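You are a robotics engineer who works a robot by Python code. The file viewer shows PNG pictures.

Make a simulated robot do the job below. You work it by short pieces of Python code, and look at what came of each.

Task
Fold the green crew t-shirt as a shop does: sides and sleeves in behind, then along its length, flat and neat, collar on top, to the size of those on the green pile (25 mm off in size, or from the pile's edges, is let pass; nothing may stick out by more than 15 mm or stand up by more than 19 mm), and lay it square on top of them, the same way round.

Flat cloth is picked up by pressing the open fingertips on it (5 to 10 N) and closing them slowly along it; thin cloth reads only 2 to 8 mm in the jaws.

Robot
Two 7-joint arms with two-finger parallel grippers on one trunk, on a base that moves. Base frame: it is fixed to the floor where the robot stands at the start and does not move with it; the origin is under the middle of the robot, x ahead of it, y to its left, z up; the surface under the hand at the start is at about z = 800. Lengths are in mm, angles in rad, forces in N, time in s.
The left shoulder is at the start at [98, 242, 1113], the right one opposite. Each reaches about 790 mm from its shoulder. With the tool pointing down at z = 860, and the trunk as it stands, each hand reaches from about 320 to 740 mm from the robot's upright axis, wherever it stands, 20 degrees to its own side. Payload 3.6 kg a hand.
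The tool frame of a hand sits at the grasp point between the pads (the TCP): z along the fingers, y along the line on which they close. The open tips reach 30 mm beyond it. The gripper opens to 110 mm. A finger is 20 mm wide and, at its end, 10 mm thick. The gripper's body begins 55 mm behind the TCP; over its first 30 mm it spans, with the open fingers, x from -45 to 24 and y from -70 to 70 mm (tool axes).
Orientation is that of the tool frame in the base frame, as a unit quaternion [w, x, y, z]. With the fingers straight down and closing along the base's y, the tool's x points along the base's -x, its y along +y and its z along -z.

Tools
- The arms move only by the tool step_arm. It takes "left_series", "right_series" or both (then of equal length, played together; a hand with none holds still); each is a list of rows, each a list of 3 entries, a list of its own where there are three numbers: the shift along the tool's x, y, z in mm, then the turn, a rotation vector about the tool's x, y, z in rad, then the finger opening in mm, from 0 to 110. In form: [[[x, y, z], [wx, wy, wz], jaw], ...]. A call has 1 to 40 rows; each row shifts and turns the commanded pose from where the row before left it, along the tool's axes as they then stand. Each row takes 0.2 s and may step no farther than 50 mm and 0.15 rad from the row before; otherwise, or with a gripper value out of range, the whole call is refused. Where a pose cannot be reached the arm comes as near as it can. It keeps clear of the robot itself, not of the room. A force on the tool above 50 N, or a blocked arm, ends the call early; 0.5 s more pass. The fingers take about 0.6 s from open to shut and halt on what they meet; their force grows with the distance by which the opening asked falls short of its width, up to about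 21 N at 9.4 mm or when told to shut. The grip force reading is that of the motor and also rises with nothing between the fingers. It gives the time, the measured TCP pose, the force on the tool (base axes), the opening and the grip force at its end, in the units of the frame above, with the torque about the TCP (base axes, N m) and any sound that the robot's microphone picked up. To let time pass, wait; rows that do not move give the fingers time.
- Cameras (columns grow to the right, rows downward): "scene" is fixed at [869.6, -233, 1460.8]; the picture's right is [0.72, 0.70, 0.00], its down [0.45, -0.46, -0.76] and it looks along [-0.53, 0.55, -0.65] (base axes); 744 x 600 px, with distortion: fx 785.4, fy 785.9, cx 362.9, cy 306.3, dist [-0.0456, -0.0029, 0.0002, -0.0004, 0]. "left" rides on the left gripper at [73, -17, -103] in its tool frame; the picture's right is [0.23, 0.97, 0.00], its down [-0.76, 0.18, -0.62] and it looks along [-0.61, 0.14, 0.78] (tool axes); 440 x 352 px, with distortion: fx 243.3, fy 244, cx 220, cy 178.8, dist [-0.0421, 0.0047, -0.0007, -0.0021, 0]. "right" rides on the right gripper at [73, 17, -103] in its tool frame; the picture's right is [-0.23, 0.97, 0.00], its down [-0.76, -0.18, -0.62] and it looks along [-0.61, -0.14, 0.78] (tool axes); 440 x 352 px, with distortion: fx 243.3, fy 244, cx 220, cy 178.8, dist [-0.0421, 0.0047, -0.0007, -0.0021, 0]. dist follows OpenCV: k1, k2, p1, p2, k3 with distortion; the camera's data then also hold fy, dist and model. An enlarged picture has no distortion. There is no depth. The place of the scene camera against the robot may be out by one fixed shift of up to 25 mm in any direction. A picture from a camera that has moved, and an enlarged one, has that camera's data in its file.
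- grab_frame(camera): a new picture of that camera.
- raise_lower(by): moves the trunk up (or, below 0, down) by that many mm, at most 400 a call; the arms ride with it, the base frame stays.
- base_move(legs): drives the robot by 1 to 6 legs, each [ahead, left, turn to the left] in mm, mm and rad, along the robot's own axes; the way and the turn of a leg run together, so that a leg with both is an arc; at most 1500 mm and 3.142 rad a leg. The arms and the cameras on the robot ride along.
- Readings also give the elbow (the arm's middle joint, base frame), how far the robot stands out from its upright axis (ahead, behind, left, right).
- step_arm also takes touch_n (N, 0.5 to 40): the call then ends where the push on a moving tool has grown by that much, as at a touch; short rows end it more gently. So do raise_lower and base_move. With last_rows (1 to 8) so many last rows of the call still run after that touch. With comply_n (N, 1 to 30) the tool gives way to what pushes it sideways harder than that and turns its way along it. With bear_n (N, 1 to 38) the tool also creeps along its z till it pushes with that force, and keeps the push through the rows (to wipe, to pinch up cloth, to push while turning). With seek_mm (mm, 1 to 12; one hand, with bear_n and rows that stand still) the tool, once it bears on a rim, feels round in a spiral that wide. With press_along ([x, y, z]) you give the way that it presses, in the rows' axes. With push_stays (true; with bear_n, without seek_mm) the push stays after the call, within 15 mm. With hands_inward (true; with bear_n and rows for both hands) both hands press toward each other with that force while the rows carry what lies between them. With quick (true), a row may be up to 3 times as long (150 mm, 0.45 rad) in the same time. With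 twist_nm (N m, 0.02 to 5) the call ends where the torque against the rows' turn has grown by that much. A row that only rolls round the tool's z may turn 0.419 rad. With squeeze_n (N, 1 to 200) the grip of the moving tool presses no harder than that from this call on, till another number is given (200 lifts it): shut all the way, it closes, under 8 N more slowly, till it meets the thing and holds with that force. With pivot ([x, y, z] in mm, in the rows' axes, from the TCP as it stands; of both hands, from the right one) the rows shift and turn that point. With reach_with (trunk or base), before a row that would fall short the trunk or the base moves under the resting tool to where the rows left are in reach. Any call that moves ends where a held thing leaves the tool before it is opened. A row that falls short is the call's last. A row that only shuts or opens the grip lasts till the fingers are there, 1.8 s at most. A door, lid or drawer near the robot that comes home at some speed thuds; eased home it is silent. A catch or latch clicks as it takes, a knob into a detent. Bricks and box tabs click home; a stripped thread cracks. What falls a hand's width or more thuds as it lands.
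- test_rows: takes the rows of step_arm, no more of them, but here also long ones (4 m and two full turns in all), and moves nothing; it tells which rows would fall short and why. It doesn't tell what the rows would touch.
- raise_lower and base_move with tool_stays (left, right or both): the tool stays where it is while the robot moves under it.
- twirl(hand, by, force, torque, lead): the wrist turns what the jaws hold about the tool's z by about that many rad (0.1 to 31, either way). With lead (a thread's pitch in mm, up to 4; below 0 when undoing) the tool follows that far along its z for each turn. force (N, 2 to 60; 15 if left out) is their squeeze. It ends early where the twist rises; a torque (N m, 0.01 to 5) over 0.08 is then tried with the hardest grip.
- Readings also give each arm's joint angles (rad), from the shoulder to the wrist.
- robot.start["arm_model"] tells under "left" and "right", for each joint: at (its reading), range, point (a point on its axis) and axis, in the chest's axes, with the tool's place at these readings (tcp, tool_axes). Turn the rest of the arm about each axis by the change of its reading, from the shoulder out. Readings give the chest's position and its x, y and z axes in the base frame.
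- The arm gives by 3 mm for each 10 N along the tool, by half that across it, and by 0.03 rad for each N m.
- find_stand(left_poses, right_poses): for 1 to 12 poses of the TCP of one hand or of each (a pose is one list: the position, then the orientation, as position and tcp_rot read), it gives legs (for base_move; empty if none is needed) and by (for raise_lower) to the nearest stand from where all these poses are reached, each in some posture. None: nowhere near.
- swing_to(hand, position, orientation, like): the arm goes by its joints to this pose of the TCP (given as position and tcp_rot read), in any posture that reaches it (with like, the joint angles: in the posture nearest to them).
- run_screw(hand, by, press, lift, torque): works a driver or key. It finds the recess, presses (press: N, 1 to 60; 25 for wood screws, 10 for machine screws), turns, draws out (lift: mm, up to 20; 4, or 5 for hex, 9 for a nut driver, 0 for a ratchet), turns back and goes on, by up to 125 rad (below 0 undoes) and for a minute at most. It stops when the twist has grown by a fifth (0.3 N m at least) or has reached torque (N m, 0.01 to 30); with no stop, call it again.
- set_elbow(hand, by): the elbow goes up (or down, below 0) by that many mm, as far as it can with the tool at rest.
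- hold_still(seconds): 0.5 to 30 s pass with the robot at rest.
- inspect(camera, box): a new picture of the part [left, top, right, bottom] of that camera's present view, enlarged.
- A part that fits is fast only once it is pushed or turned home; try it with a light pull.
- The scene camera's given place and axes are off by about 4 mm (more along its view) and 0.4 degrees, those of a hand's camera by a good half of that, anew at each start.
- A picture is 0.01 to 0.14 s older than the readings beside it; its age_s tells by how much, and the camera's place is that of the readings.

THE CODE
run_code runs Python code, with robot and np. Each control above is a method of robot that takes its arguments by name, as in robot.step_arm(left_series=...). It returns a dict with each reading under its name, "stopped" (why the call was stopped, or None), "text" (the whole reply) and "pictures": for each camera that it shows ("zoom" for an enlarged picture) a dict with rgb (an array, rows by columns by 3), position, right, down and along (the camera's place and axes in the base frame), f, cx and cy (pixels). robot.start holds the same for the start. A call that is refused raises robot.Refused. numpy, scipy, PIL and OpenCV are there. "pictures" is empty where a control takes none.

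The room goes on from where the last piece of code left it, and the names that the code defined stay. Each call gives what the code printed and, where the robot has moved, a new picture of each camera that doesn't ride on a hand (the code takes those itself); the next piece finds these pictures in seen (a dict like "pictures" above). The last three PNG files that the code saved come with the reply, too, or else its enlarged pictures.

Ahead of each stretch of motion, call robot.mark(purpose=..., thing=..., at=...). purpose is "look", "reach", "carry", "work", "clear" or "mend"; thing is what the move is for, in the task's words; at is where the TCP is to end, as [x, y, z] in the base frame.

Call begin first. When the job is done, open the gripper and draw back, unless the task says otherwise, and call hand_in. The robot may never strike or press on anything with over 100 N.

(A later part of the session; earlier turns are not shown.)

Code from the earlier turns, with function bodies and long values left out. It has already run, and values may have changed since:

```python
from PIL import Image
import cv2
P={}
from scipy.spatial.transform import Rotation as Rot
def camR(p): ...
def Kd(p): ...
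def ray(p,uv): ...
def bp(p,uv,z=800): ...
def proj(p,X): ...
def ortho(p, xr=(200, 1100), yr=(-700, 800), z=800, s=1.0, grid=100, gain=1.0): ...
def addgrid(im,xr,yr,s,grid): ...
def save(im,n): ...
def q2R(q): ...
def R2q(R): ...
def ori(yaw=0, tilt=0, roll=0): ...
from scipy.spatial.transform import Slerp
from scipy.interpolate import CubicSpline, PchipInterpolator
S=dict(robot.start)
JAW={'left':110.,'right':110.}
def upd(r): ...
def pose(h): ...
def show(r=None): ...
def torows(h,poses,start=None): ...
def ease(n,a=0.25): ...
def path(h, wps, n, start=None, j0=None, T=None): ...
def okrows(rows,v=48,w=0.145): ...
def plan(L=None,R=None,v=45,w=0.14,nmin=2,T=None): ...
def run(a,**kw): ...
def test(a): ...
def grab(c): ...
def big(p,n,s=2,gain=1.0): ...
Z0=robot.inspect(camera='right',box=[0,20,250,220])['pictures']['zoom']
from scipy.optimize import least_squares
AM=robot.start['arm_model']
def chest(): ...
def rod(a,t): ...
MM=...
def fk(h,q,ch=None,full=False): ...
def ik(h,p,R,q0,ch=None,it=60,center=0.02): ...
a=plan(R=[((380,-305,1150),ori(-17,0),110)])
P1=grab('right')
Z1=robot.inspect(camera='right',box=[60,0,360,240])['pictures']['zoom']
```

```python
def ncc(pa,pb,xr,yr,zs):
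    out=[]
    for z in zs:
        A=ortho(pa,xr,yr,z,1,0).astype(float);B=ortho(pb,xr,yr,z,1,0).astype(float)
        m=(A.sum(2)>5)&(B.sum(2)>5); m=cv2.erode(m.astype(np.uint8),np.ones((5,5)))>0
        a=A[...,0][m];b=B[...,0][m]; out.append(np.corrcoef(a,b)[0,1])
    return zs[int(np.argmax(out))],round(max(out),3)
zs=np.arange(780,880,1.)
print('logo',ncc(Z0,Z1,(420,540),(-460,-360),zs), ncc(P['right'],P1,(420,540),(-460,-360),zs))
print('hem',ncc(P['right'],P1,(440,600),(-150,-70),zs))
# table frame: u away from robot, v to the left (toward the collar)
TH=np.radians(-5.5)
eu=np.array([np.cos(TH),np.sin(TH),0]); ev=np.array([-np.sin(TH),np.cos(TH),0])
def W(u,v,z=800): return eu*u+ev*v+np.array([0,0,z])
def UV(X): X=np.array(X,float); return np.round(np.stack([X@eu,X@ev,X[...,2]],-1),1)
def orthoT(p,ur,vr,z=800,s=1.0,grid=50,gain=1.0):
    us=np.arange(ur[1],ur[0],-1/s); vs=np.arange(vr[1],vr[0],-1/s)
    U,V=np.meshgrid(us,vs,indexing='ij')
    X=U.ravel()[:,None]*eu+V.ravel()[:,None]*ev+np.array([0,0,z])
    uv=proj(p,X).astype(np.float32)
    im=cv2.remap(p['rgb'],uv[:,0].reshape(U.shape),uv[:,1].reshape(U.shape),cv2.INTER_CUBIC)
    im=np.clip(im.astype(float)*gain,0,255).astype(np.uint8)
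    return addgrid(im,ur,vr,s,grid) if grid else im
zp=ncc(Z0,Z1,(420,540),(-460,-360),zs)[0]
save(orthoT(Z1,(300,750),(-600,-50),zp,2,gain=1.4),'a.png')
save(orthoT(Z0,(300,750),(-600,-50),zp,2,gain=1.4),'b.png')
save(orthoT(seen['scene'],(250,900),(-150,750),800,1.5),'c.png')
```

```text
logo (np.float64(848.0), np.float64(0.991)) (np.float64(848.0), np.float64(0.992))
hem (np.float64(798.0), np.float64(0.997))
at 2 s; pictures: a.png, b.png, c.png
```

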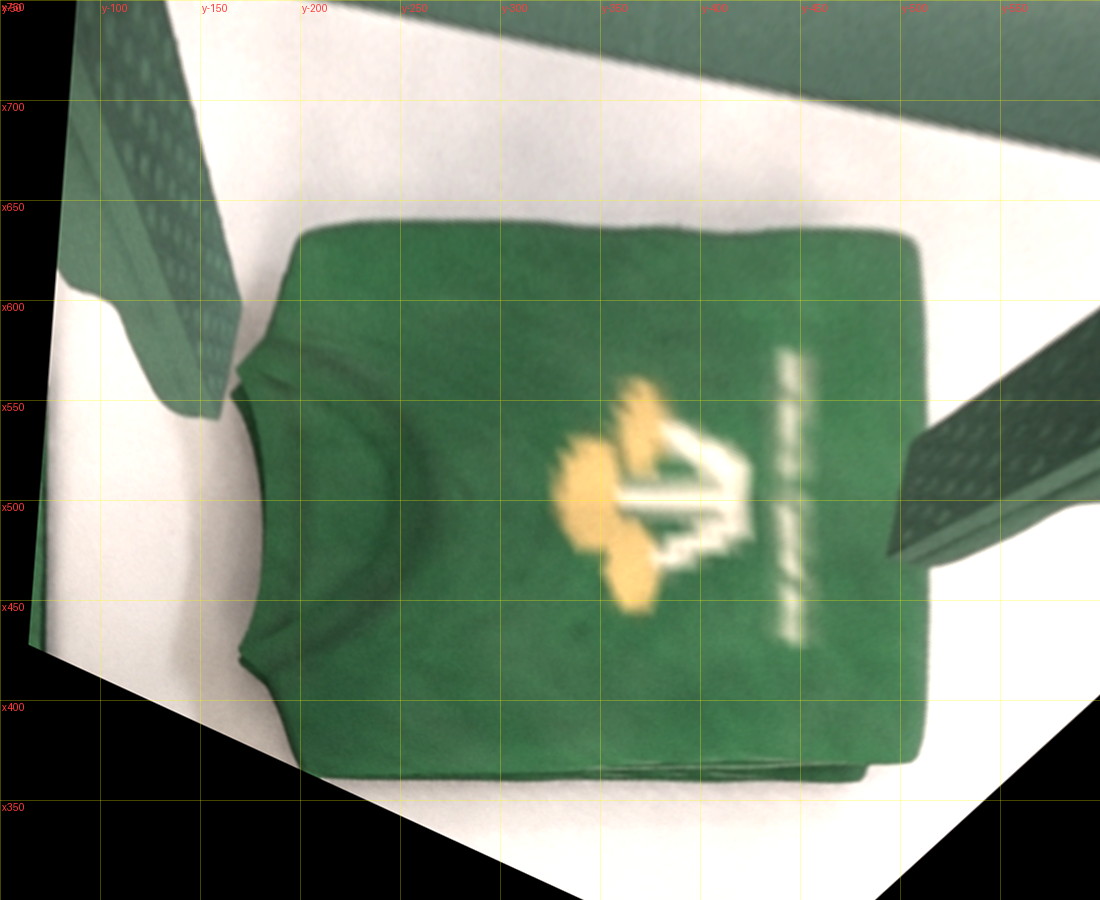

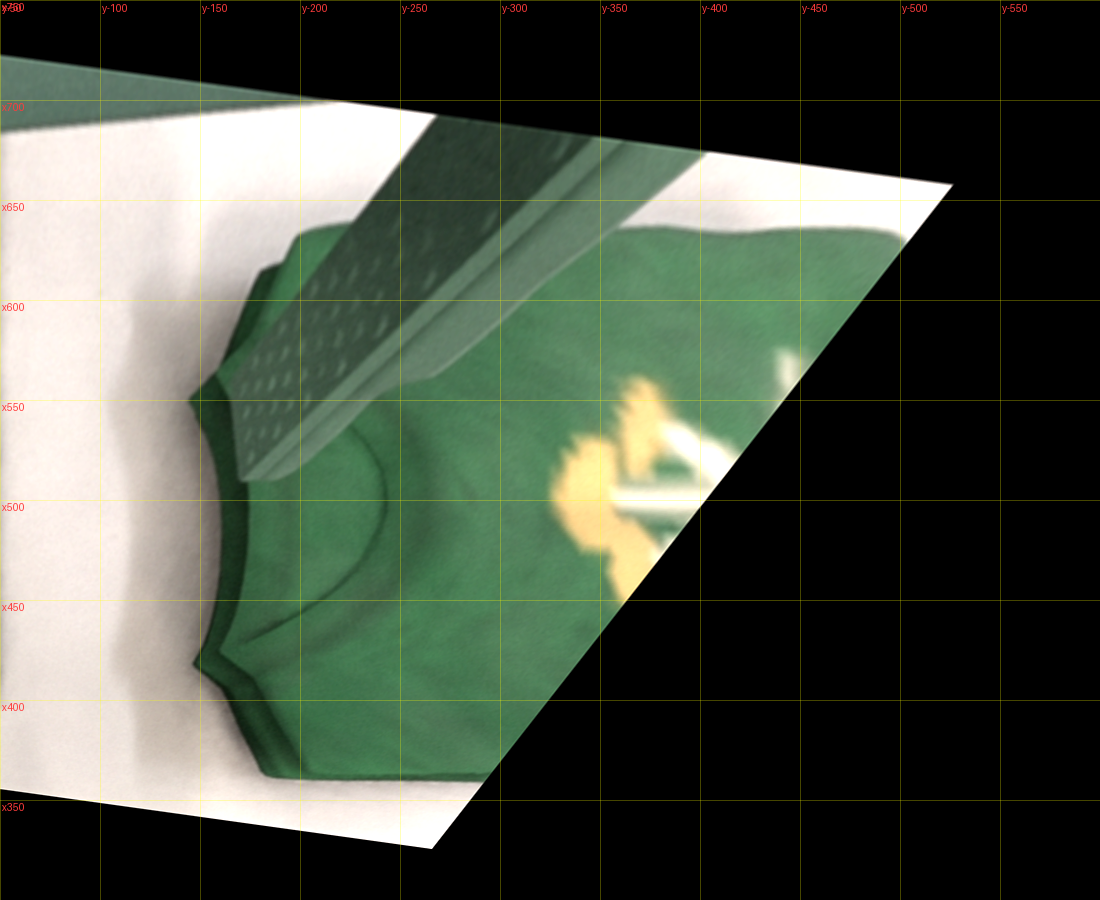

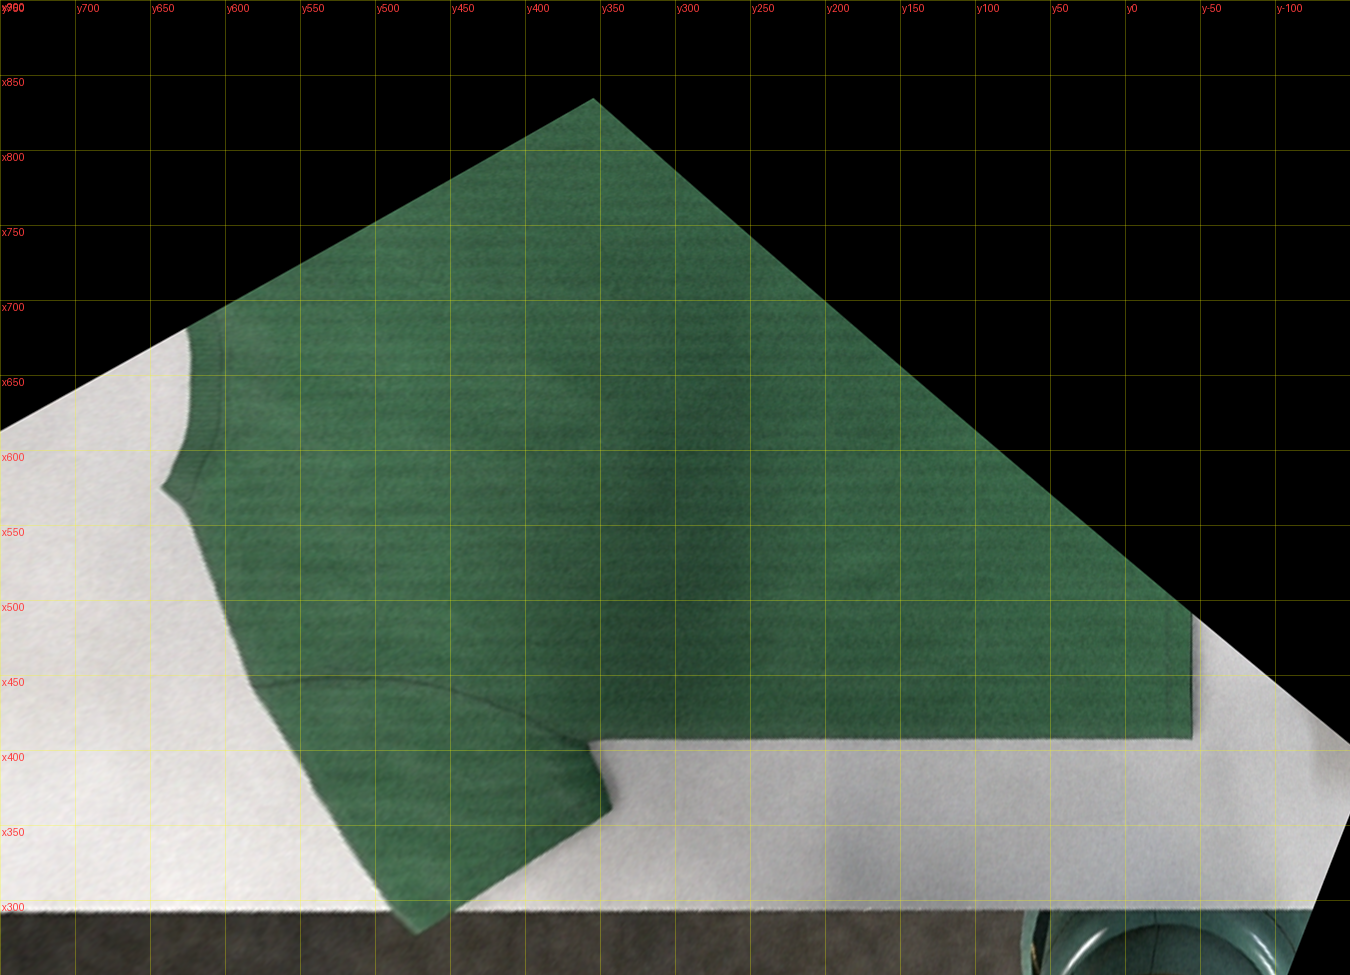

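```python
sc=seen['scene'] if 'scene' in seen else P['scene']
print('floor things',UV(bp(P['scene'],[[213,245],[341,113],[417,155],[450,92],[610,170]],0)))
print('left cam',UV(bp(P['left'],np.array([[413,52],[648,200],[558,428],[770,0],[878,55]])/2,799)))
print('right cam',UV(bp(P['right'],np.array([[370,98],[433,413],[878,32]])/2,799)))
print('right cam2 table',UV(bp(P1,np.array([[0,150],[218,2],[170,340]])/2,797)))
print('scene',UV(bp(P['scene'],np.array([[250,1078],[846,706],[779,679],[836,536],[1127,585],[1350,646],[1118,400],[0,1015]])/2,800)))
c0=chest()
def chestAt(ub,vb,hd=-5.5,dz=0):
    Rz=Rot.from_euler('z',hd,degrees=True).as_matrix()
    return W(ub,vb,0)+Rz@np.array([78.6,0,1117.3+dz]), Rz@Rot.from_euler('y',12.55,degrees=True).as_matrix()
def tip2tcp(u,v,z,R):
    # TCP such that the lowest edge of the fingertips is at (u,v,z)
    x=R.apply([1,0,0]); s=-np.sign(x[2])*min(1,abs(x[2])/0.3)*7
    return W(u,v,z)-R.apply([s,0,30])
def O(tilt=0,yaw=0,roll=0): return ori(-5.5+yaw,tilt,roll)
def chain(h,lst,ch,q=None,verbose=True):
    q=np.array(S[h+'_joint angles']) if q is None else q
    p0,R0=fk(h,q,ch); R0=Rot.from_matrix(R0); worst=0
    for p,R in lst:
        sl=Slerp([0,1],Rot.concatenate([R0,R])); em=0
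        for s in np.linspace(0,1,7)[1:]:
            q,e,er=ik(h,p0+(p-p0)*s,sl(s),q,ch,it=25); em=max(em,e+er*200)
        worst=max(worst,em)
        if verbose: print(' ',h,UV(p),np.round(q,2),'err',round(em,1),'elb',UV(fk(h,q,ch,True)[2][3]))
        p0,R0=p,R
    return q,worst
ch=chestAt(0,222)
for t0,t1 in [(0,15),(10,20)]:
    chain('left',[(tip2tcp(307,462,800,O(t0)),O(t0)),(tip2tcp(517,462,990,O(10)),O(10)),(tip2tcp(727,462,815,O(t1)),O(t1)),(tip2tcp(530,500,800,O(0)),O(0)),(tip2tcp(325,500,800,O(0)),O(0)),(tip2tcp(796,462,800,O(42)),O(42))],ch)
chain('right',[(tip2tcp(413,-17,800,O(25)),O(25)),(tip2tcp(517,-17,900,O(10)),O(10)),(tip2tcp(621,-17,815,O(-15)),O(-15)),(tip2tcp(325,30,800,O(0)),O(0)),(tip2tcp(690,-17,800,O(10)),O(10))],ch)
```

```text
floor things [[ -968.8   806.4     0. ]
 [-1418.5  1698.8     0. ]
 [ -966.   1697.      0. ]
 [-1270.1  2180.4     0. ]
 [ -431.   2162.6     0. ]]
left cam [[401.5 357.9 799. ]
 [442.  591.3 799. ]
 [734.6 651.3 799. ]
 [282.6 593.  799. ]
 [280.6 698.2 799. ]]
right cam [[401.2 -51.9 799. ]
 [727.1 -53.1 799. ]
 [403.1 313.4 799. ]]
right cam2 table [[ 280.3 -652.2  797. ]
 [ 280.7 -396.5  797. ]
 [ 512.9 -664.2  797. ]]
scene [[ 408.8  -43.9  800. ]
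 [ 406.8  357.6  800. ]
 [ 362.2  342.7  800. ]
 [ 279.1  470.4  800. ]
 [ 444.2  581.6  800. ]
 [ 576.8  642.1  800. ]
 [ 294.9  758.6  800. ]
 [ 294.1 -124.4  800. ]]
  left [307. 462. 830.] [ 1.6   1.14 -1.81  2.49  1.72 -1.67  1.9 ] err 18.8 elb [ 250.3  734.7 1077. ]
  left [ 515.8  462.  1020.2] [ 2.04  0.9  -1.59  1.9   2.27 -1.95  1.64] err 0.9 elb [ 308.   689.2 1167.3]
  left [725.1 462.  845.5] [ 1.58  0.32 -1.37  0.69  1.68 -1.49  0.81] err 0.0 elb [ 397.1  534.8 1055.7]
  left [530. 500. 830.] [ 1.48  0.88 -1.43  1.68  1.92 -1.8   1.36] err 0.0 elb [ 309.5  685.2 1049.2]
  left [325. 500. 830.] [ 1.35  1.3  -1.52  2.49  1.74 -1.73  1.74] err 0.0 elb [ 199.1  756.3 1067.3]
  left [781.1 462.  827. ] [ 1.42  0.36 -1.25  0.8   1.07 -0.93  0.82] err 0.0 elb [ 381.5  548.8 1012.1]
  left [305.8 462.  830.2] [ 1.57  1.13 -1.84  2.49  1.51 -1.62  1.92] err 50.7 elb [ 249.6  734.2 1071. ]
  left [ 515.8  462.  1020.2] [ 2.04  0.9  -1.59  1.9   2.27 -1.95  1.64] err 28.7 elb [ 308.   689.2 1167. ]
  left [723.3 462.  845.6] [ 1.56  0.41 -1.38  0.88  1.59 -1.41  0.89] err 0.0 elb [ 388.   562.1 1049.8]
  left [530. 500. 830.] [ 1.49  0.88 -1.44  1.68  1.93 -1.79  1.36] err 0.0 elb [ 309.8  685.3 1050.8]
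  left [325. 500. 830.] [ 1.35  1.3  -1.52  2.49  1.74 -1.73  1.74] err 0.0 elb [ 199.3  756.3 1067.7]
  left [781.1 462.  827. ] [ 1.42  0.36 -1.26  0.8   1.07 -0.93  0.82] err 0.0 elb [ 381.5  548.9 1012.4]
  right [406.7 -17.  830.1] [ 1.89  1.05 -2.18  2.47 -2.84  1.43 -1.91] err 4.9 elb [ 273.9 -278.8 1114.1]
  right [515.8 -17.  930.2] [ 2.08  0.88 -1.93  1.95 -2.05  1.54 -2.54] err 0.0 elb [ 309.9 -243.9 1166.9]
  right [622.9 -17.  845.5] [ 1.9   0.51 -2.03  1.05 -1.75  1.65 -2.98] err 89.8 elb [ 382.3 -149.3 1131.1]
  right [325.  30. 830.] [ 1.81  0.89 -2.02  2.48 -2.36  1.55 -1.97] err 5.6 elb [ 314.  -246.2 1105.9]
  right [688.8 -17.  830.2] [ 1.86  0.36 -2.16  0.91 -1.57  1.19 -2.98] err 2.3 elb [ 398.1 -108.3 1116.8]
at 2 s; pictures: none, as the robot has not moved
```

```python
def leg_to(ub,vb,hd=-5.5):
    x,y,h=S['robot x, y, heading']; d=W(ub,vb)[:2]-np.array([x,y]); t=np.radians(hd)-h
    a=-(h+t/2); k=1 if abs(t)<1e-6 else (t/2)/np.sin(t/2)
    return [float(k*(np.cos(a)*d[0]-np.sin(a)*d[1])),float(k*(np.sin(a)*d[0]+np.cos(a)*d[1])),float(t)]
ch=chestAt(0,315)
ql,_=chain('left',[(tip2tcp(307,462,800,O(0)),O(0)),(tip2tcp(517,462,990,O(5)),O(5)),(tip2tcp(727,462,815,O(12)),O(12)),(tip2tcp(530,500,800,O(0)),O(0)),(tip2tcp(325,500,800,O(0)),O(0)),(tip2tcp(796,462,800,O(42)),O(42))],ch)
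qr,_=chain('right',[(tip2tcp(413,-17,1000,O(10,-90)),O(10,-90)),(tip2tcp(413,-17,800,O(-25,-179)),O(-25,-179)),(tip2tcp(517,-17,900,O(-10,180)),O(-10,180)),(tip2tcp(621,-17,815,O(15,180)),O(15,180)),(tip2tcp(325,30,800,O(0,180)),O(0,180)),(tip2tcp(690,-17,800,O(-10,180)),O(-10,180))],ch)
lg=leg_to(0,315); print(lg)
robot.mark(purpose='reach',thing='green t-shirt, near sleeve and hem corner',at=[float(x) for x in W(307,462,830)])
r=upd(robot.base_move(legs=[lg])); show(); print(r['text'][:300])
PL=grab('left'); PR=grab('right')
save(orthoT(PL,(250,1150),(-150,850),799,1.2),'a.png'); save(orthoT(PR,(250,1150),(-650,450),799,1.2),'b.png')
```

```text
left [307. 462. 830.] [ 1.68  0.73 -1.88  2.49  1.72 -1.69  2.32] err 1.3 elb [ 346.6  743.1 1077. ]
  left [ 516.4  462.  1020.1] [ 2.09  0.62 -1.66  1.78  2.37 -1.92  1.77] err 0.0 elb [ 357.4  713.3 1190.8]
  left [725.5 462.  845.4] [ 1.62 -0.01 -1.38  0.31  1.71 -1.51  0.77] err 0.0 elb [ 405.6  523.9 1066.9]
  left [530. 500. 830.] [ 1.51  0.67 -1.47  1.67  1.92 -1.83  1.58] err 0.0 elb [ 351.   726.4 1042.6]
  left [325. 500. 830.] [ 1.5   0.92 -1.67  2.48  1.77 -1.82  2.15] err 0.0 elb [ 299.8  787.  1049. ]
  left [781.1 462.  827. ] [ 1.46  0.17 -1.35  0.71  1.02 -0.96  1.  ] err 0.0 elb [ 395.   581.  1018.4]
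  right [ 413.   -15.8 1030.2] [ 2.35  1.17 -1.85  2.15 -2.17  2.25 -1.43] err 0.0 elb [ 227.7 -202.7 1184.9]
  right [406.7 -17.1 830.1] [ 1.49  1.47 -1.73  2.41 -2.7   1.27  0.78] err 0.0 elb [ 154.8 -234.1 1090.7]
  right [515.8 -17.  930.2] [ 1.86  1.13 -1.65  1.91 -2.19  1.71  0.26] err 0.0 elb [ 256.2 -196.9 1122.8]
  right [622.9 -17.  845.5] [ 1.74  0.45 -1.87  0.64 -1.93  1.95 -0.47] err 0.0 elb [ 389.6  -37.4 1088.7]
  right [325.  30. 830.] [ 1.61  1.32 -1.8   2.49 -2.41  1.63  0.72] err 0.0 elb [ 200.  -221.9 1088.1]
  right [688.8 -17.  830.2] [ 1.67  0.55 -1.71  0.82 -1.96  1.41 -0.11] err 0.0 elb [ 376.5  -64.7 1076.4]
[16.423102252107636, 313.80599325648444, -0.09699310885968812]
left [ 519.9  616.  1123.6] z-ax [ 0. -0. -1.] y-ax [ 0.09  1.   -0.  ] F [0.3, -0.2, 0.1] w 109.9 g 0.1 q [2.506, 1.079, -1.838, 1.777, 2.859, -2.363, 1.599] elb [311.1, 795.1, 1220.0]
right [ 382.1  -23.3 1150.1] z-ax [-0. -0. -1.] y-ax [ 0.38  0.92 -0.  ] F [0.4, -0.1, 0.1] w 109.9 g 0.1 q [2.67, 1.117, -1.817, 2.025, -1.913, 2.433, -2.822] elb [189.1, -212.1, 1234.0]
t 4.6 stopped None base [32.2, 314.0, -0.09] chest [110.1, 308.7, 1117.4] [0.9717, -0.0922, -0.2174] out [510.0, 280.0, 570.0, 580.0]
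time: 4.6
left_position: [519.9, 616.0, 1123.6]
left_tcp_rot: [0.002, 0.046, 0.999, -0.002]
left_ft_force: [0.3, -0.2, 0.1]
left_ft_torque: [0.04, 0.04, 0.0]
left_width: 109.9
left_grip_force: 0.1
left_joint angles: [2.506, 1.079, -1.838, 1.777, 2.859, -2.363, 1.599]
left_elbow: [311.1, 795.1, 1220.
at 5 s; pictures: scene, a.png, b.png
```

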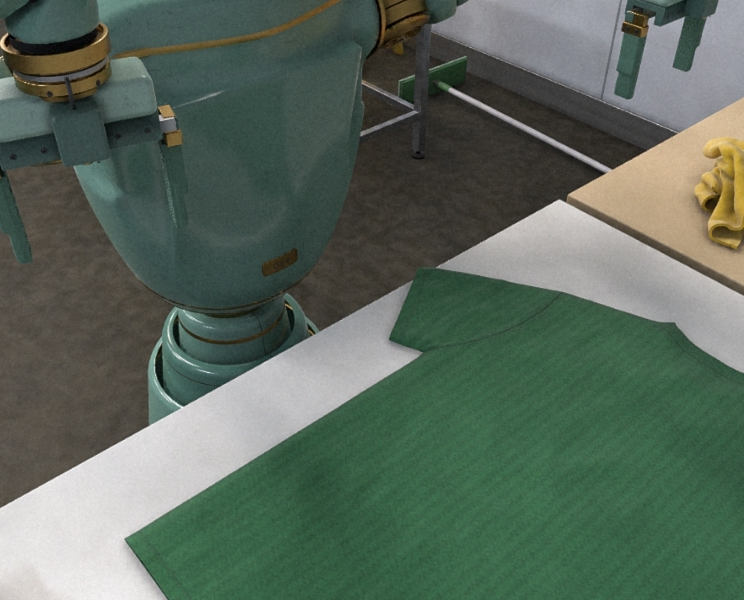

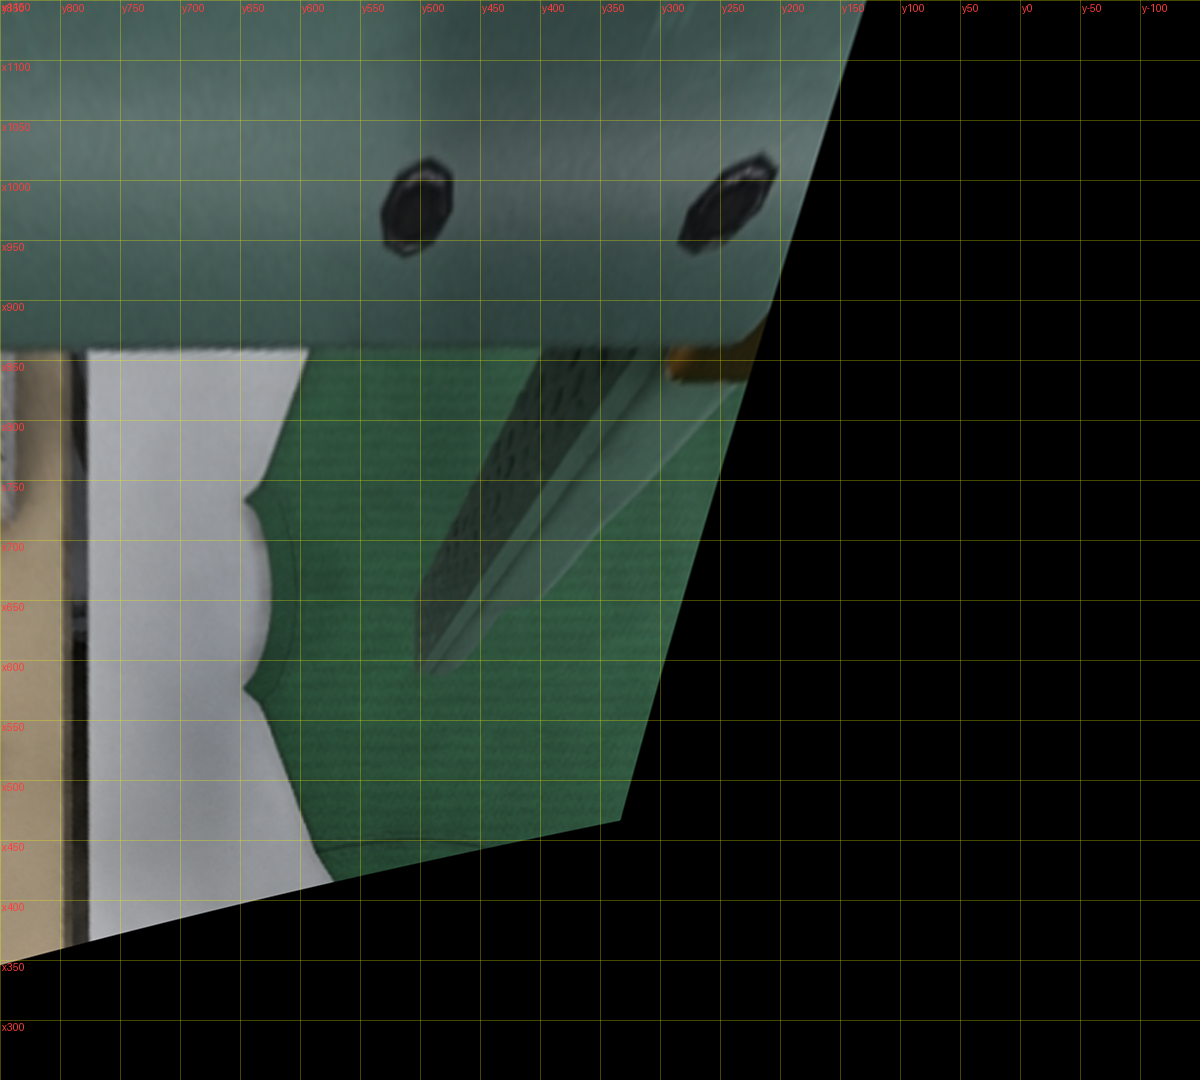

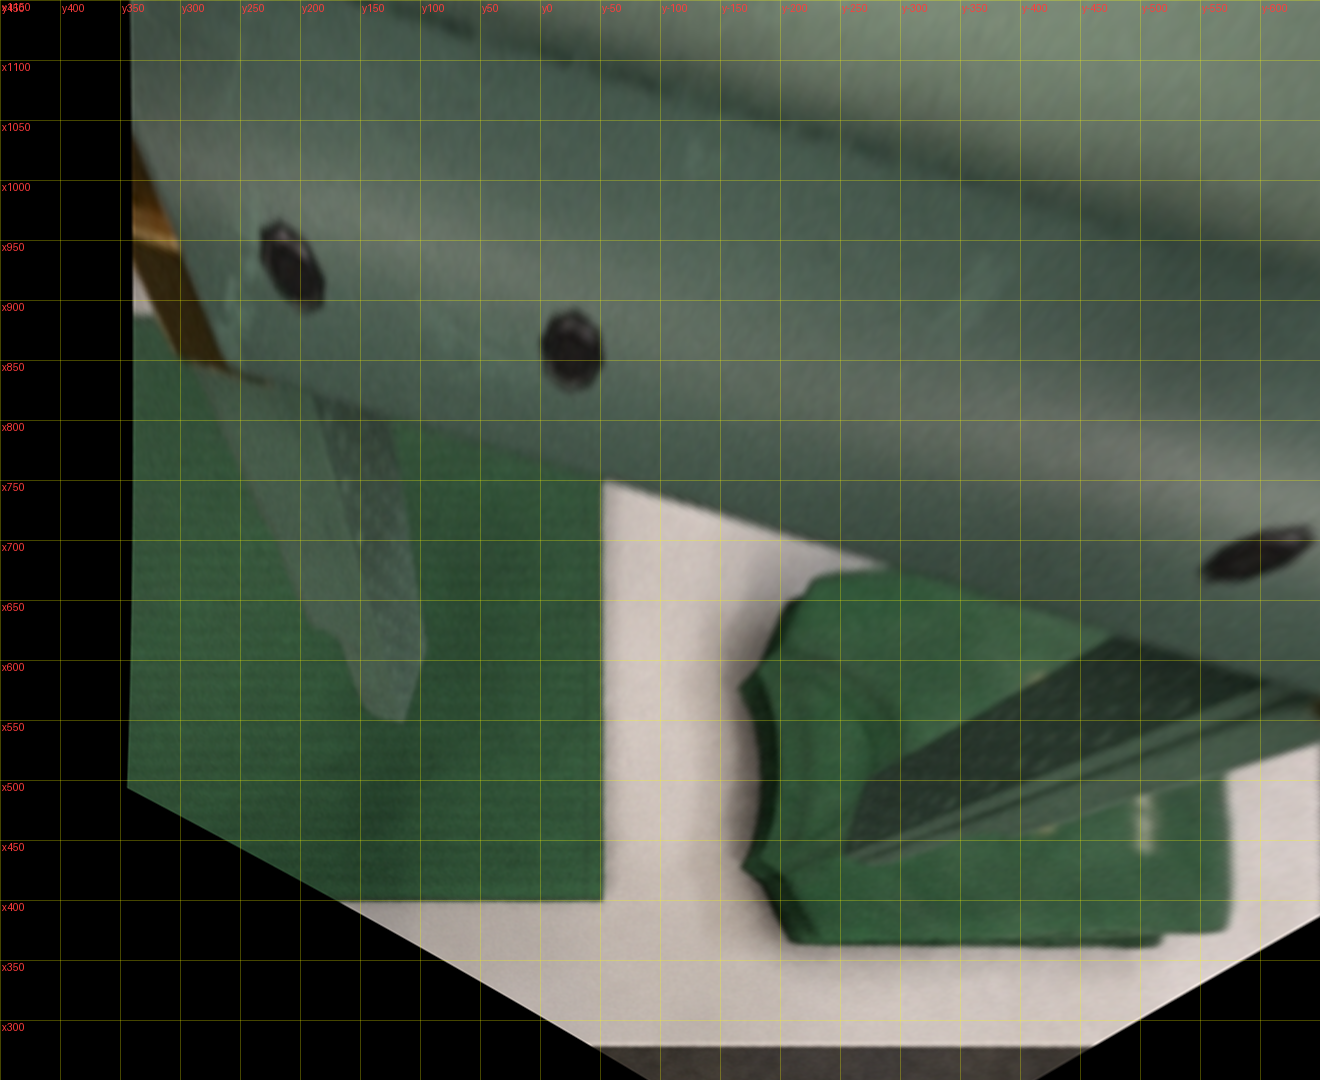

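```python
def nccT(pa,pb,ur,vr,zs,ch=0):
    out=[]
    for z in zs:
        A=orthoT(pa,ur,vr,z,1,0).astype(float);B=orthoT(pb,ur,vr,z,1,0).astype(float)
        m=(A.sum(2)>5)&(B.sum(2)>5); m=cv2.erode(m.astype(np.uint8),np.ones((5,5)))>0
        out.append(np.corrcoef(A[...,ch][m],B[...,ch][m])[0,1])
    return float(zs[int(np.argmax(out))]),round(float(max(out)),3)
zs=np.arange(780,825,.5)
print('collar',nccT(P['left'],PL,(700,850),(580,680),zs),'shoulder',nccT(P['left'],PL,(440,520),(560,640),zs))
print('hem',nccT(PR,P1,(450,600),(-90,-20),zs))
Zs=robot.inspect(camera='scene',box=[360,230,600,400])['pictures']['zoom']
Zl=robot.inspect(camera='left',box=[100,20,300,240])['pictures']['zoom']
Zr=robot.inspect(camera='right',box=[340,110,440,210])['pictures']['zoom']
save(orthoT(Zs,(250,520),(300,640),800,3),'a.png'); save(orthoT(Zl,(400,900),(500,800),800,2),'b.png'); big(Zr,'c.png')
```

```text
collar (780.0, 0.543) shoulder (803.5, 0.997)
hem (794.5, 0.996)
at 5 s; pictures: a.png, b.png, c.png
```

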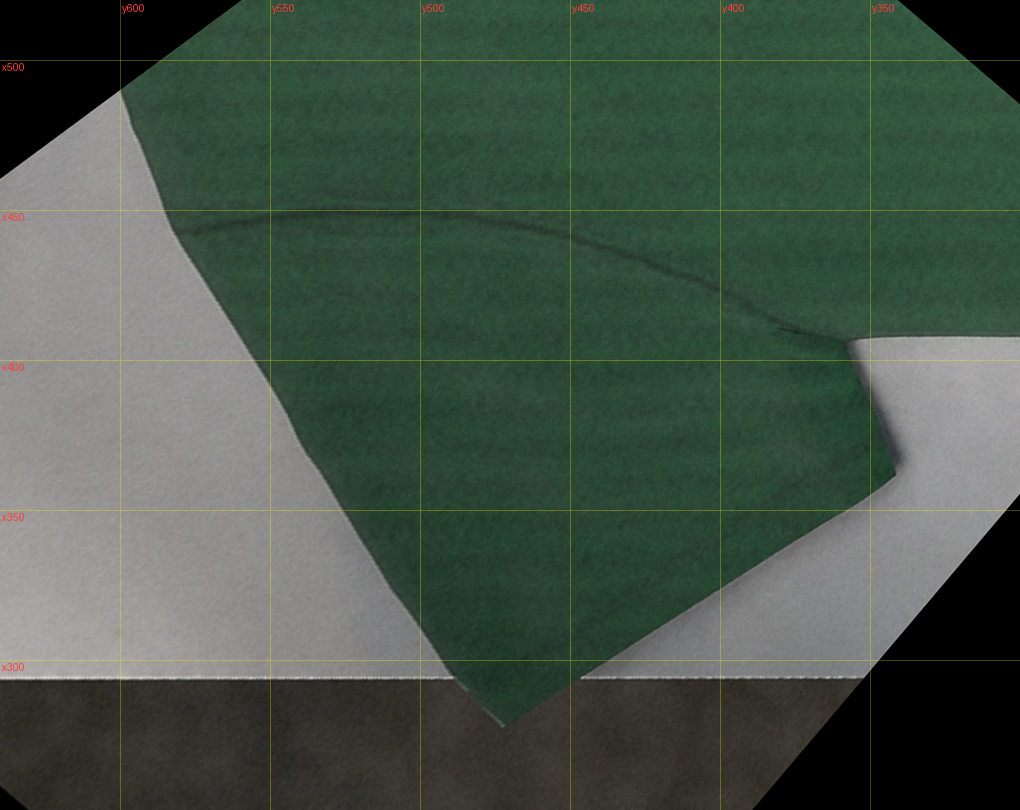

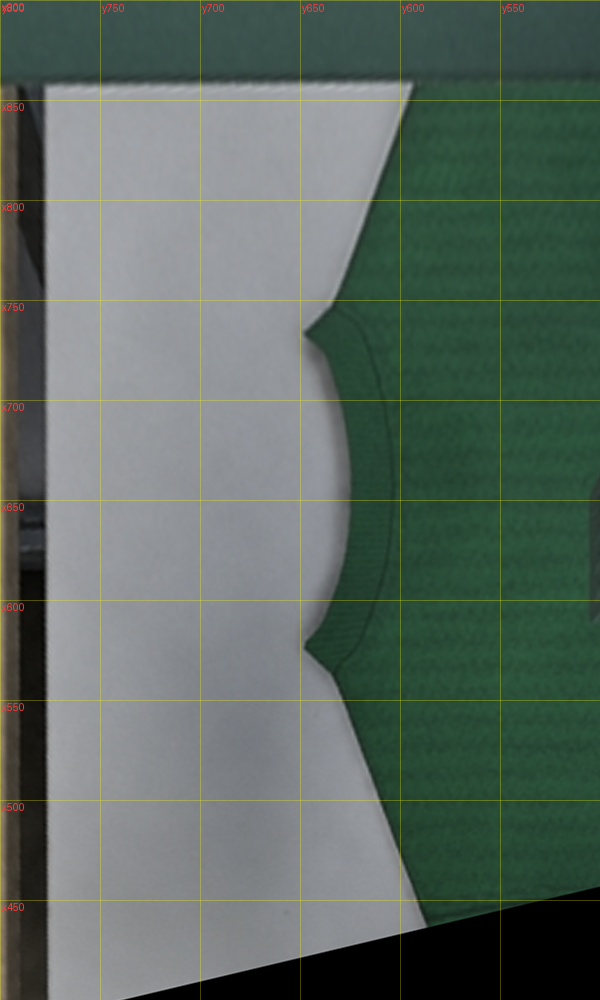

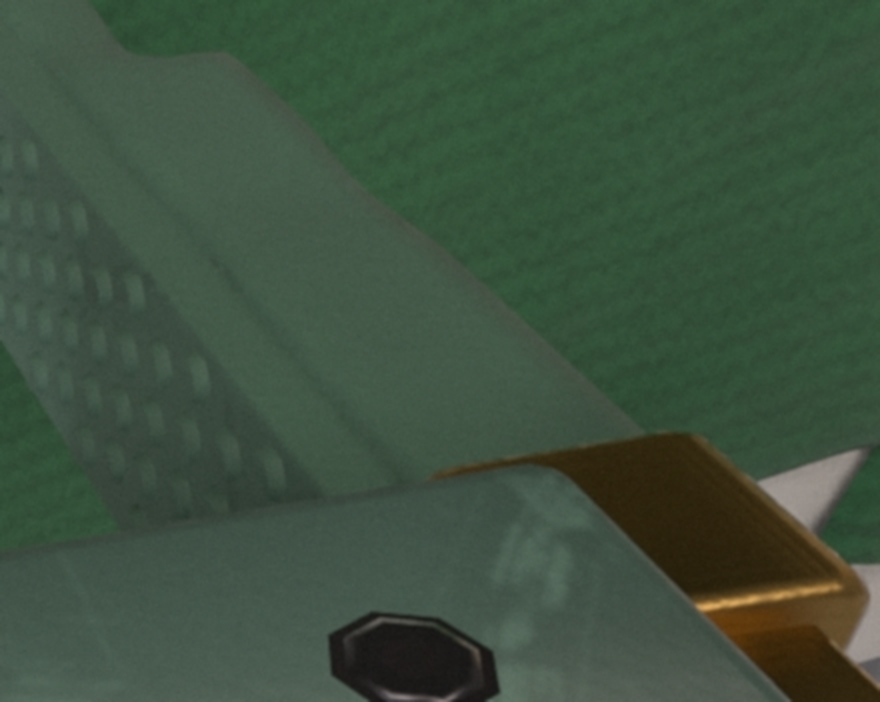

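```python
pix=np.array([[250,1078],[846,706],[1127,585],[1350,646]])/2
ref=np.array([[400.5,-52.5],[401.3,358],[441,590],[574.5,647]])
def shifted(p,sh): 
    q=dict(p); q['position']=np.array(p['position'])+sh; return q
def res(sh):
    q=shifted(P['scene'],sh)
    X=bp(q,pix,801); e=np.c_[X@eu,X@ev]-ref
    T=bp(q,np.array([[1118,400],[0,1015]])/2,798)
    return np.r_[e.ravel(),T@eu-280.5,T[0]@ev-773]
f=least_squares(res,[0,0,0]); SH=f.x; print(SH,np.round(f.fun,1))
def SC(p=None): return shifted(p or grab('scene'),SH)
print(UV(bp(SC(P['scene']),np.array([[779,679],[836,536]])/2,802)))
save(orthoT(SC(Zs),(250,520),(300,640),802,3),'a.png')
print(UV(bp(Zr,[[434,224]],797)))
OL=O(0); OR=O(-20,-180)
a=plan(L=[(tip2tcp(370,520,980,OL),OL,80),(tip2tcp(306,466,850,OL),OL,46)],R=[(tip2tcp(400,-10,990,O(0,-100)),O(0,-100),80),(tip2tcp(414,-15,850,OR),OR,46)],T=[0,.55,1])
print(len(a['left_series'])); test(a)
```

```text
[  3.6630317  -12.16525422  17.1244029 ] [ 1.4 -0.6 -1.5  0.2 -2.8 -2.3 -0.5  2.7  2.1  1.2  0.1]
[[355.  342.2 802. ]
 [269.9 472.8 802. ]]
[[896.3 358.  797. ]]
29
left hand would fall short: row 24, 26, 29 (row 24: joint 4 at its end (1 is at the shoulder); short by 13.0 mm and 0.0 rad; the last pose is in reach with the trunk moved by 50.0 mm; with reach_with the robot looks for a place from which the rows are in reach)
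at 5 s; pictures: scene, a.png
```

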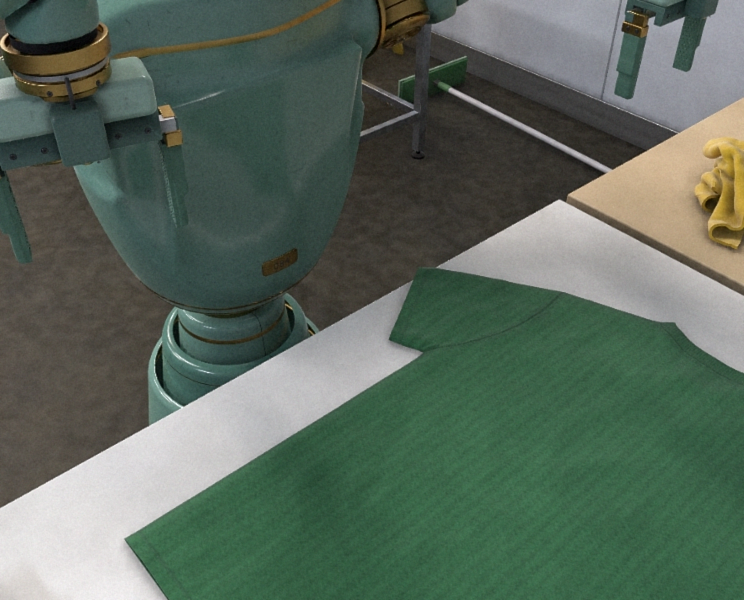

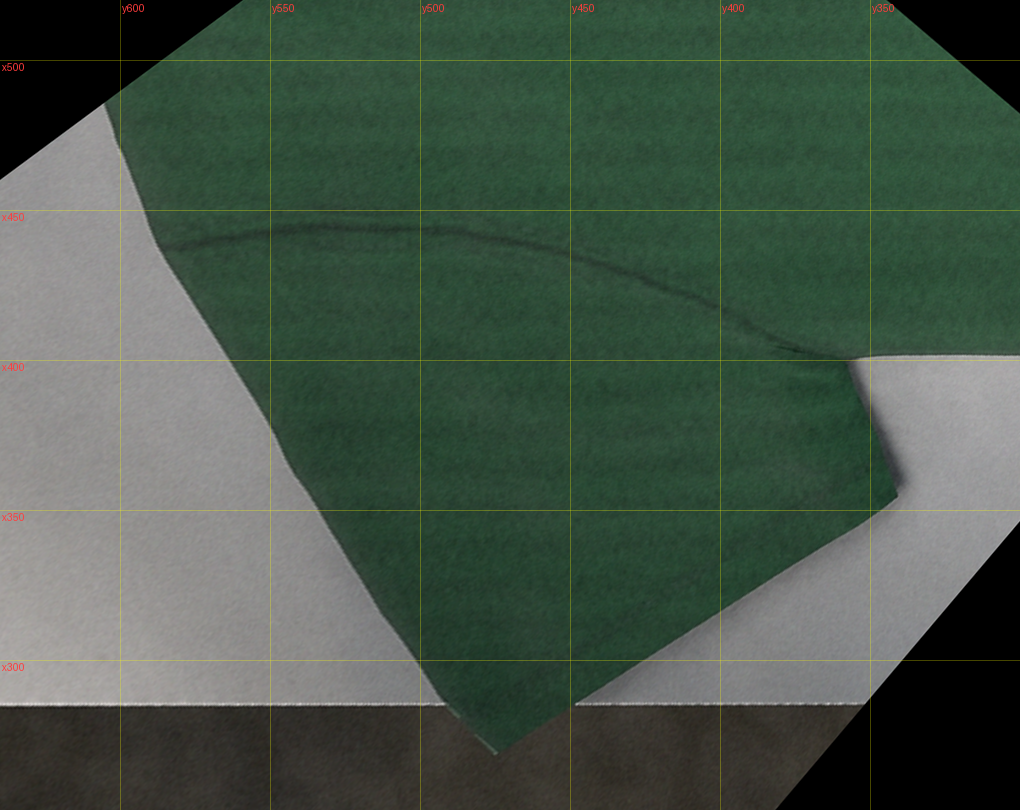

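```python
OL=O(-7); OR=O(-20,-180)
a=plan(L=[(tip2tcp(385,520,980,OL),OL,80),(tip2tcp(312,462,835,OL),OL,46)],R=[(tip2tcp(400,-10,990,O(0,-105)),O(0,-105),80),(tip2tcp(414,-15,835,OR),OR,46)],T=[0,.53,1])
print(len(a['left_series'])); t=test(a)
if 'every row' in t['text']:
    robot.mark(purpose='reach',thing='green t-shirt, near sleeve and hem corner',at=[float(x) for x in tip2tcp(312,462,800,OL)])
    run(a); show()
    PL=grab('left'); PR=grab('right'); big(PL,'a.png'); big(PR,'b.png')
    save(np.hstack([orthoT(PL,(230,480),(350,600),801,2.5),orthoT(PR,(300,550),(-130,120),801,2.5)]),'c.png')
```

```text
26
every row is in reach
left [354.8 429.2 865. ] z-ax [-0.13  0.02 -0.99] y-ax [0.09 1.   0.  ] F [0.3, 0.1, -0.2] w 45.1 g 0.1 q [1.885, 0.702, -1.923, 2.435, 1.984, -1.564, 2.171] elb [423.1, 702.2, 1128.0]
right [406.5 -55.  865.4] z-ax [ 0.34 -0.03 -0.94] y-ax [-0.1  -1.   -0.01] F [0.0, 0.0, 0.2] w 45.1 g 0.0 q [1.709, 1.466, -1.775, 2.405, -2.494, 1.415, 0.644] elb [136.9, -245.8, 1103.0]
t 10.4 stopped None base [32.2, 314.0, -0.09] chest [110.0, 307.7, 1117.9] [0.9719, -0.0923, -0.2166] out [460.0, 280.0, 490.0, 620.0]
at 10 s; pictures: scene, a.png, b.png, c.png
```

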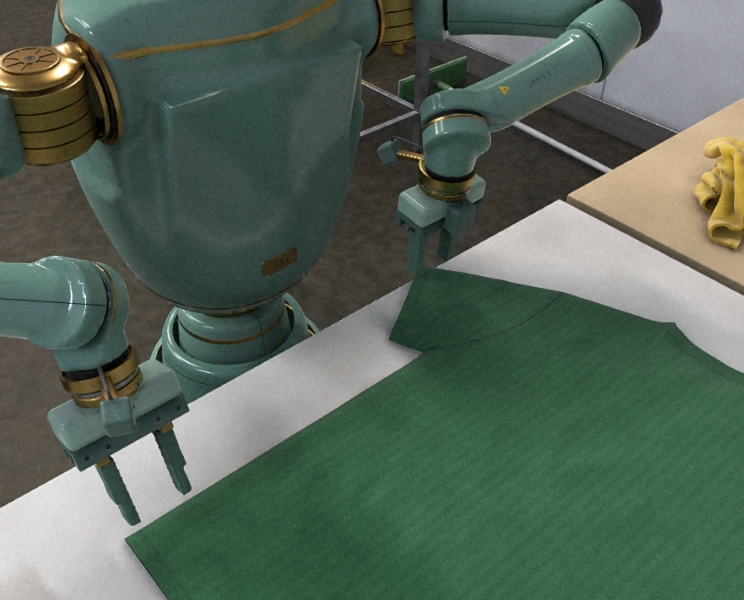

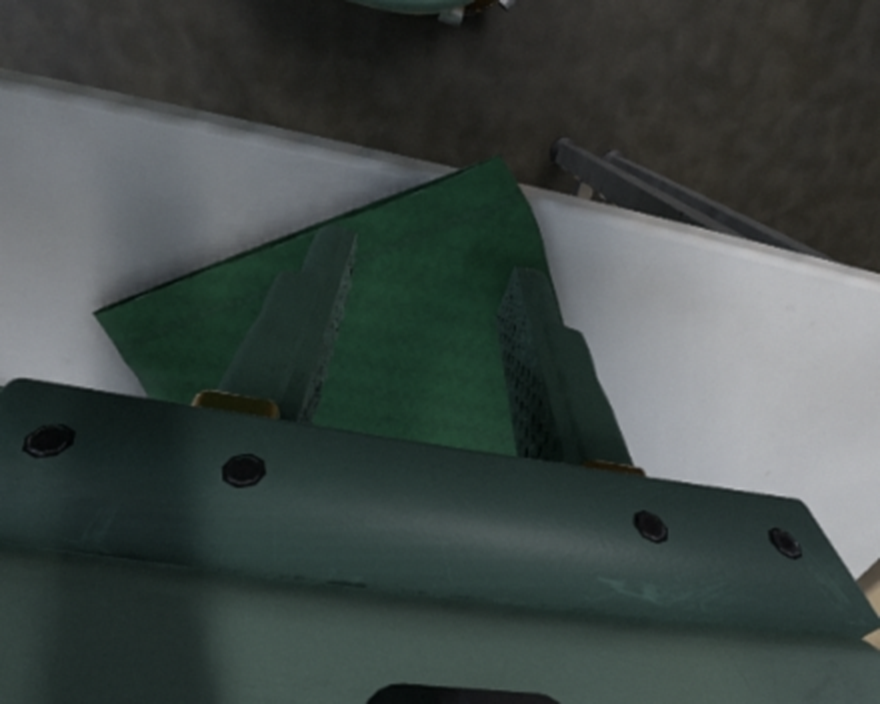

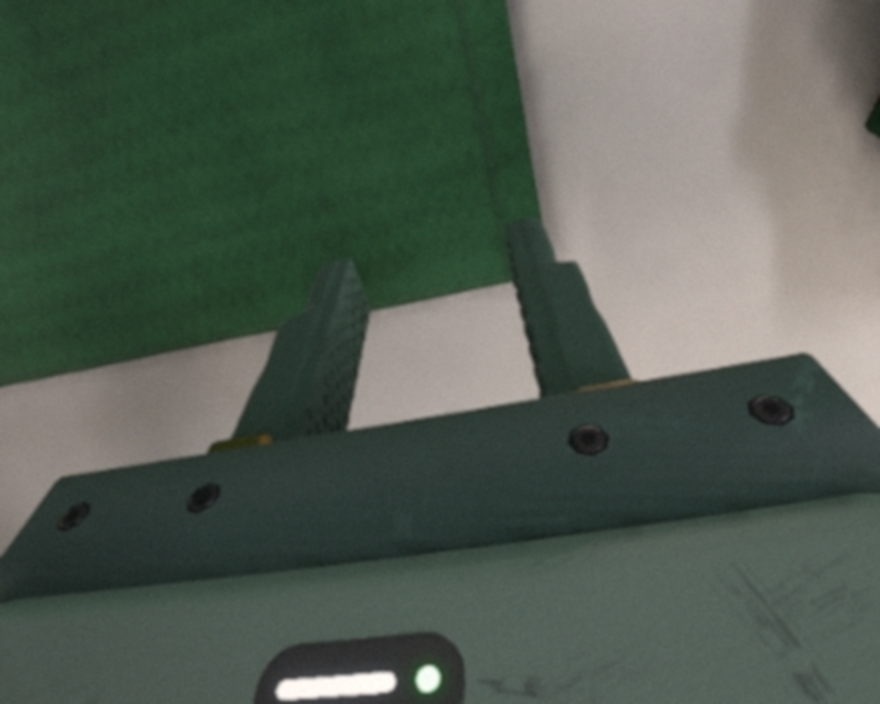

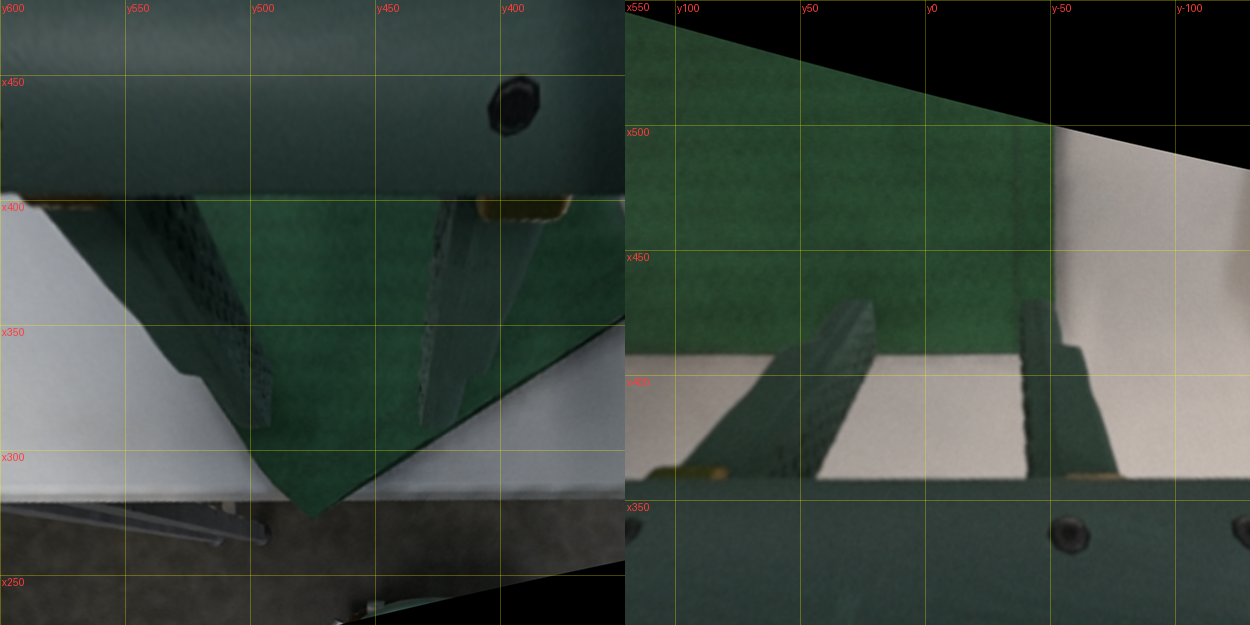

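```python
def tipof(h):
    p,R=pose(h); x=R.apply([1,0,0]); s=-np.sign(x[2])*min(1,abs(x[2])/0.3)*7
    return UV(p+R.apply([s,0,30]))
def brief():
    for h in ['left','right']: print(h,'tip',tipof(h),'F',S[h+'_ft_force'],'w',S[h+'_width'],'g',S[h+'_grip_force'],'q',np.round(S[h+'_joint angles'],2))
    print('t',S['time'],'stopped',S['stopped'],[l for l in S['text'].split('\n') if not l.startswith(('left_','right_','time','trunk','robot x','stands','chest'))])
def still(js): return [[[0,0,0],[0,0,0],float(j)] for j in js]
a=plan(L=[(tip2tcp(313,461,809,OL),OL,46)],R=[(tip2tcp(418,-15,809,OR),OR,46)],v=12)
run(a); brief()
run(dict(left_series=still([46]*6),right_series=still([46]*6)),bear_n=7); brief()
```

```text
left tip [313.2 461.5 809.6] F [0.5, 0.4, -0.5] w 45.1 g 0.0 q [ 1.82  0.7  -1.95  2.41  1.88 -1.54  2.16]
right tip [417.3 -14.6 808.6] F [0.0, 0.2, -0.1] w 45.1 g 0.0 q [ 1.78  1.42 -1.95  2.37 -2.56  1.34  0.72]
t 11.5 stopped None ["left joints allow a turn about the tool's z of: [5.76, -0.873]", "right joints allow a turn about the tool's z of: [2.269, -3.84]"]
left tip [312.6 461.5 803.5] F [0.8, -0.7, 6.4] w 45.1 g 0.2 q [ 1.8   0.7  -1.96  2.41  1.86 -1.54  2.17]
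right tip [421.6 -14.2 798.4] F [-0.6, -0.2, 3.6] w 45.1 g 0.1 q [ 1.75  1.4  -1.95  2.34 -2.57  1.31  0.75]
t 13.0 stopped None ["left joints allow a turn about the tool's z of: [5.76, -0.873]", "right joints allow a turn about the tool's z of: [2.269, -3.84]"]
at 13 s; pictures: scene
```

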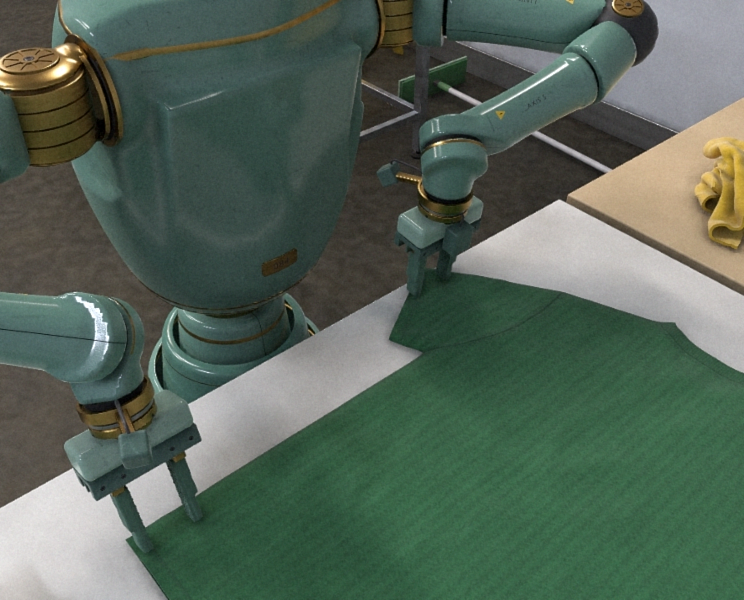

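```python
robot.mark(purpose='work',thing='green t-shirt, pinch near sleeve and hem corner',at=[float(x) for x in S['left_position']])
js=[46,46,46,42,38,34,30,26,22,18,14,10,5,0,0,0]
run(dict(left_series=still(js),right_series=still(js)),bear_n=7); brief()
big(grab('left'),'a.png'); big(grab('right'),'b.png')
big(robot.inspect(camera='scene',box=[70,200,570,600])['pictures']['zoom'],'c.png')
```

```text
left tip [312.1 461.2 803.4] F [1.2, -0.5, 10.0] w 5.8 g 2.4 q [ 1.8   0.7  -1.96  2.41  1.85 -1.54  2.16]
right tip [422.5 -14.1 798.3] F [0.6, 1.3, 7.1] w 6.0 g 2.3 q [ 1.73  1.4  -1.94  2.34 -2.58  1.3   0.75]
t 29.7 stopped None ["left joints allow a turn about the tool's z of: [5.76, -0.873]", "right joints allow a turn about the tool's z of: [2.269, -3.84]"]
at 30 s; pictures: scene, a.png, b.png, c.png
```

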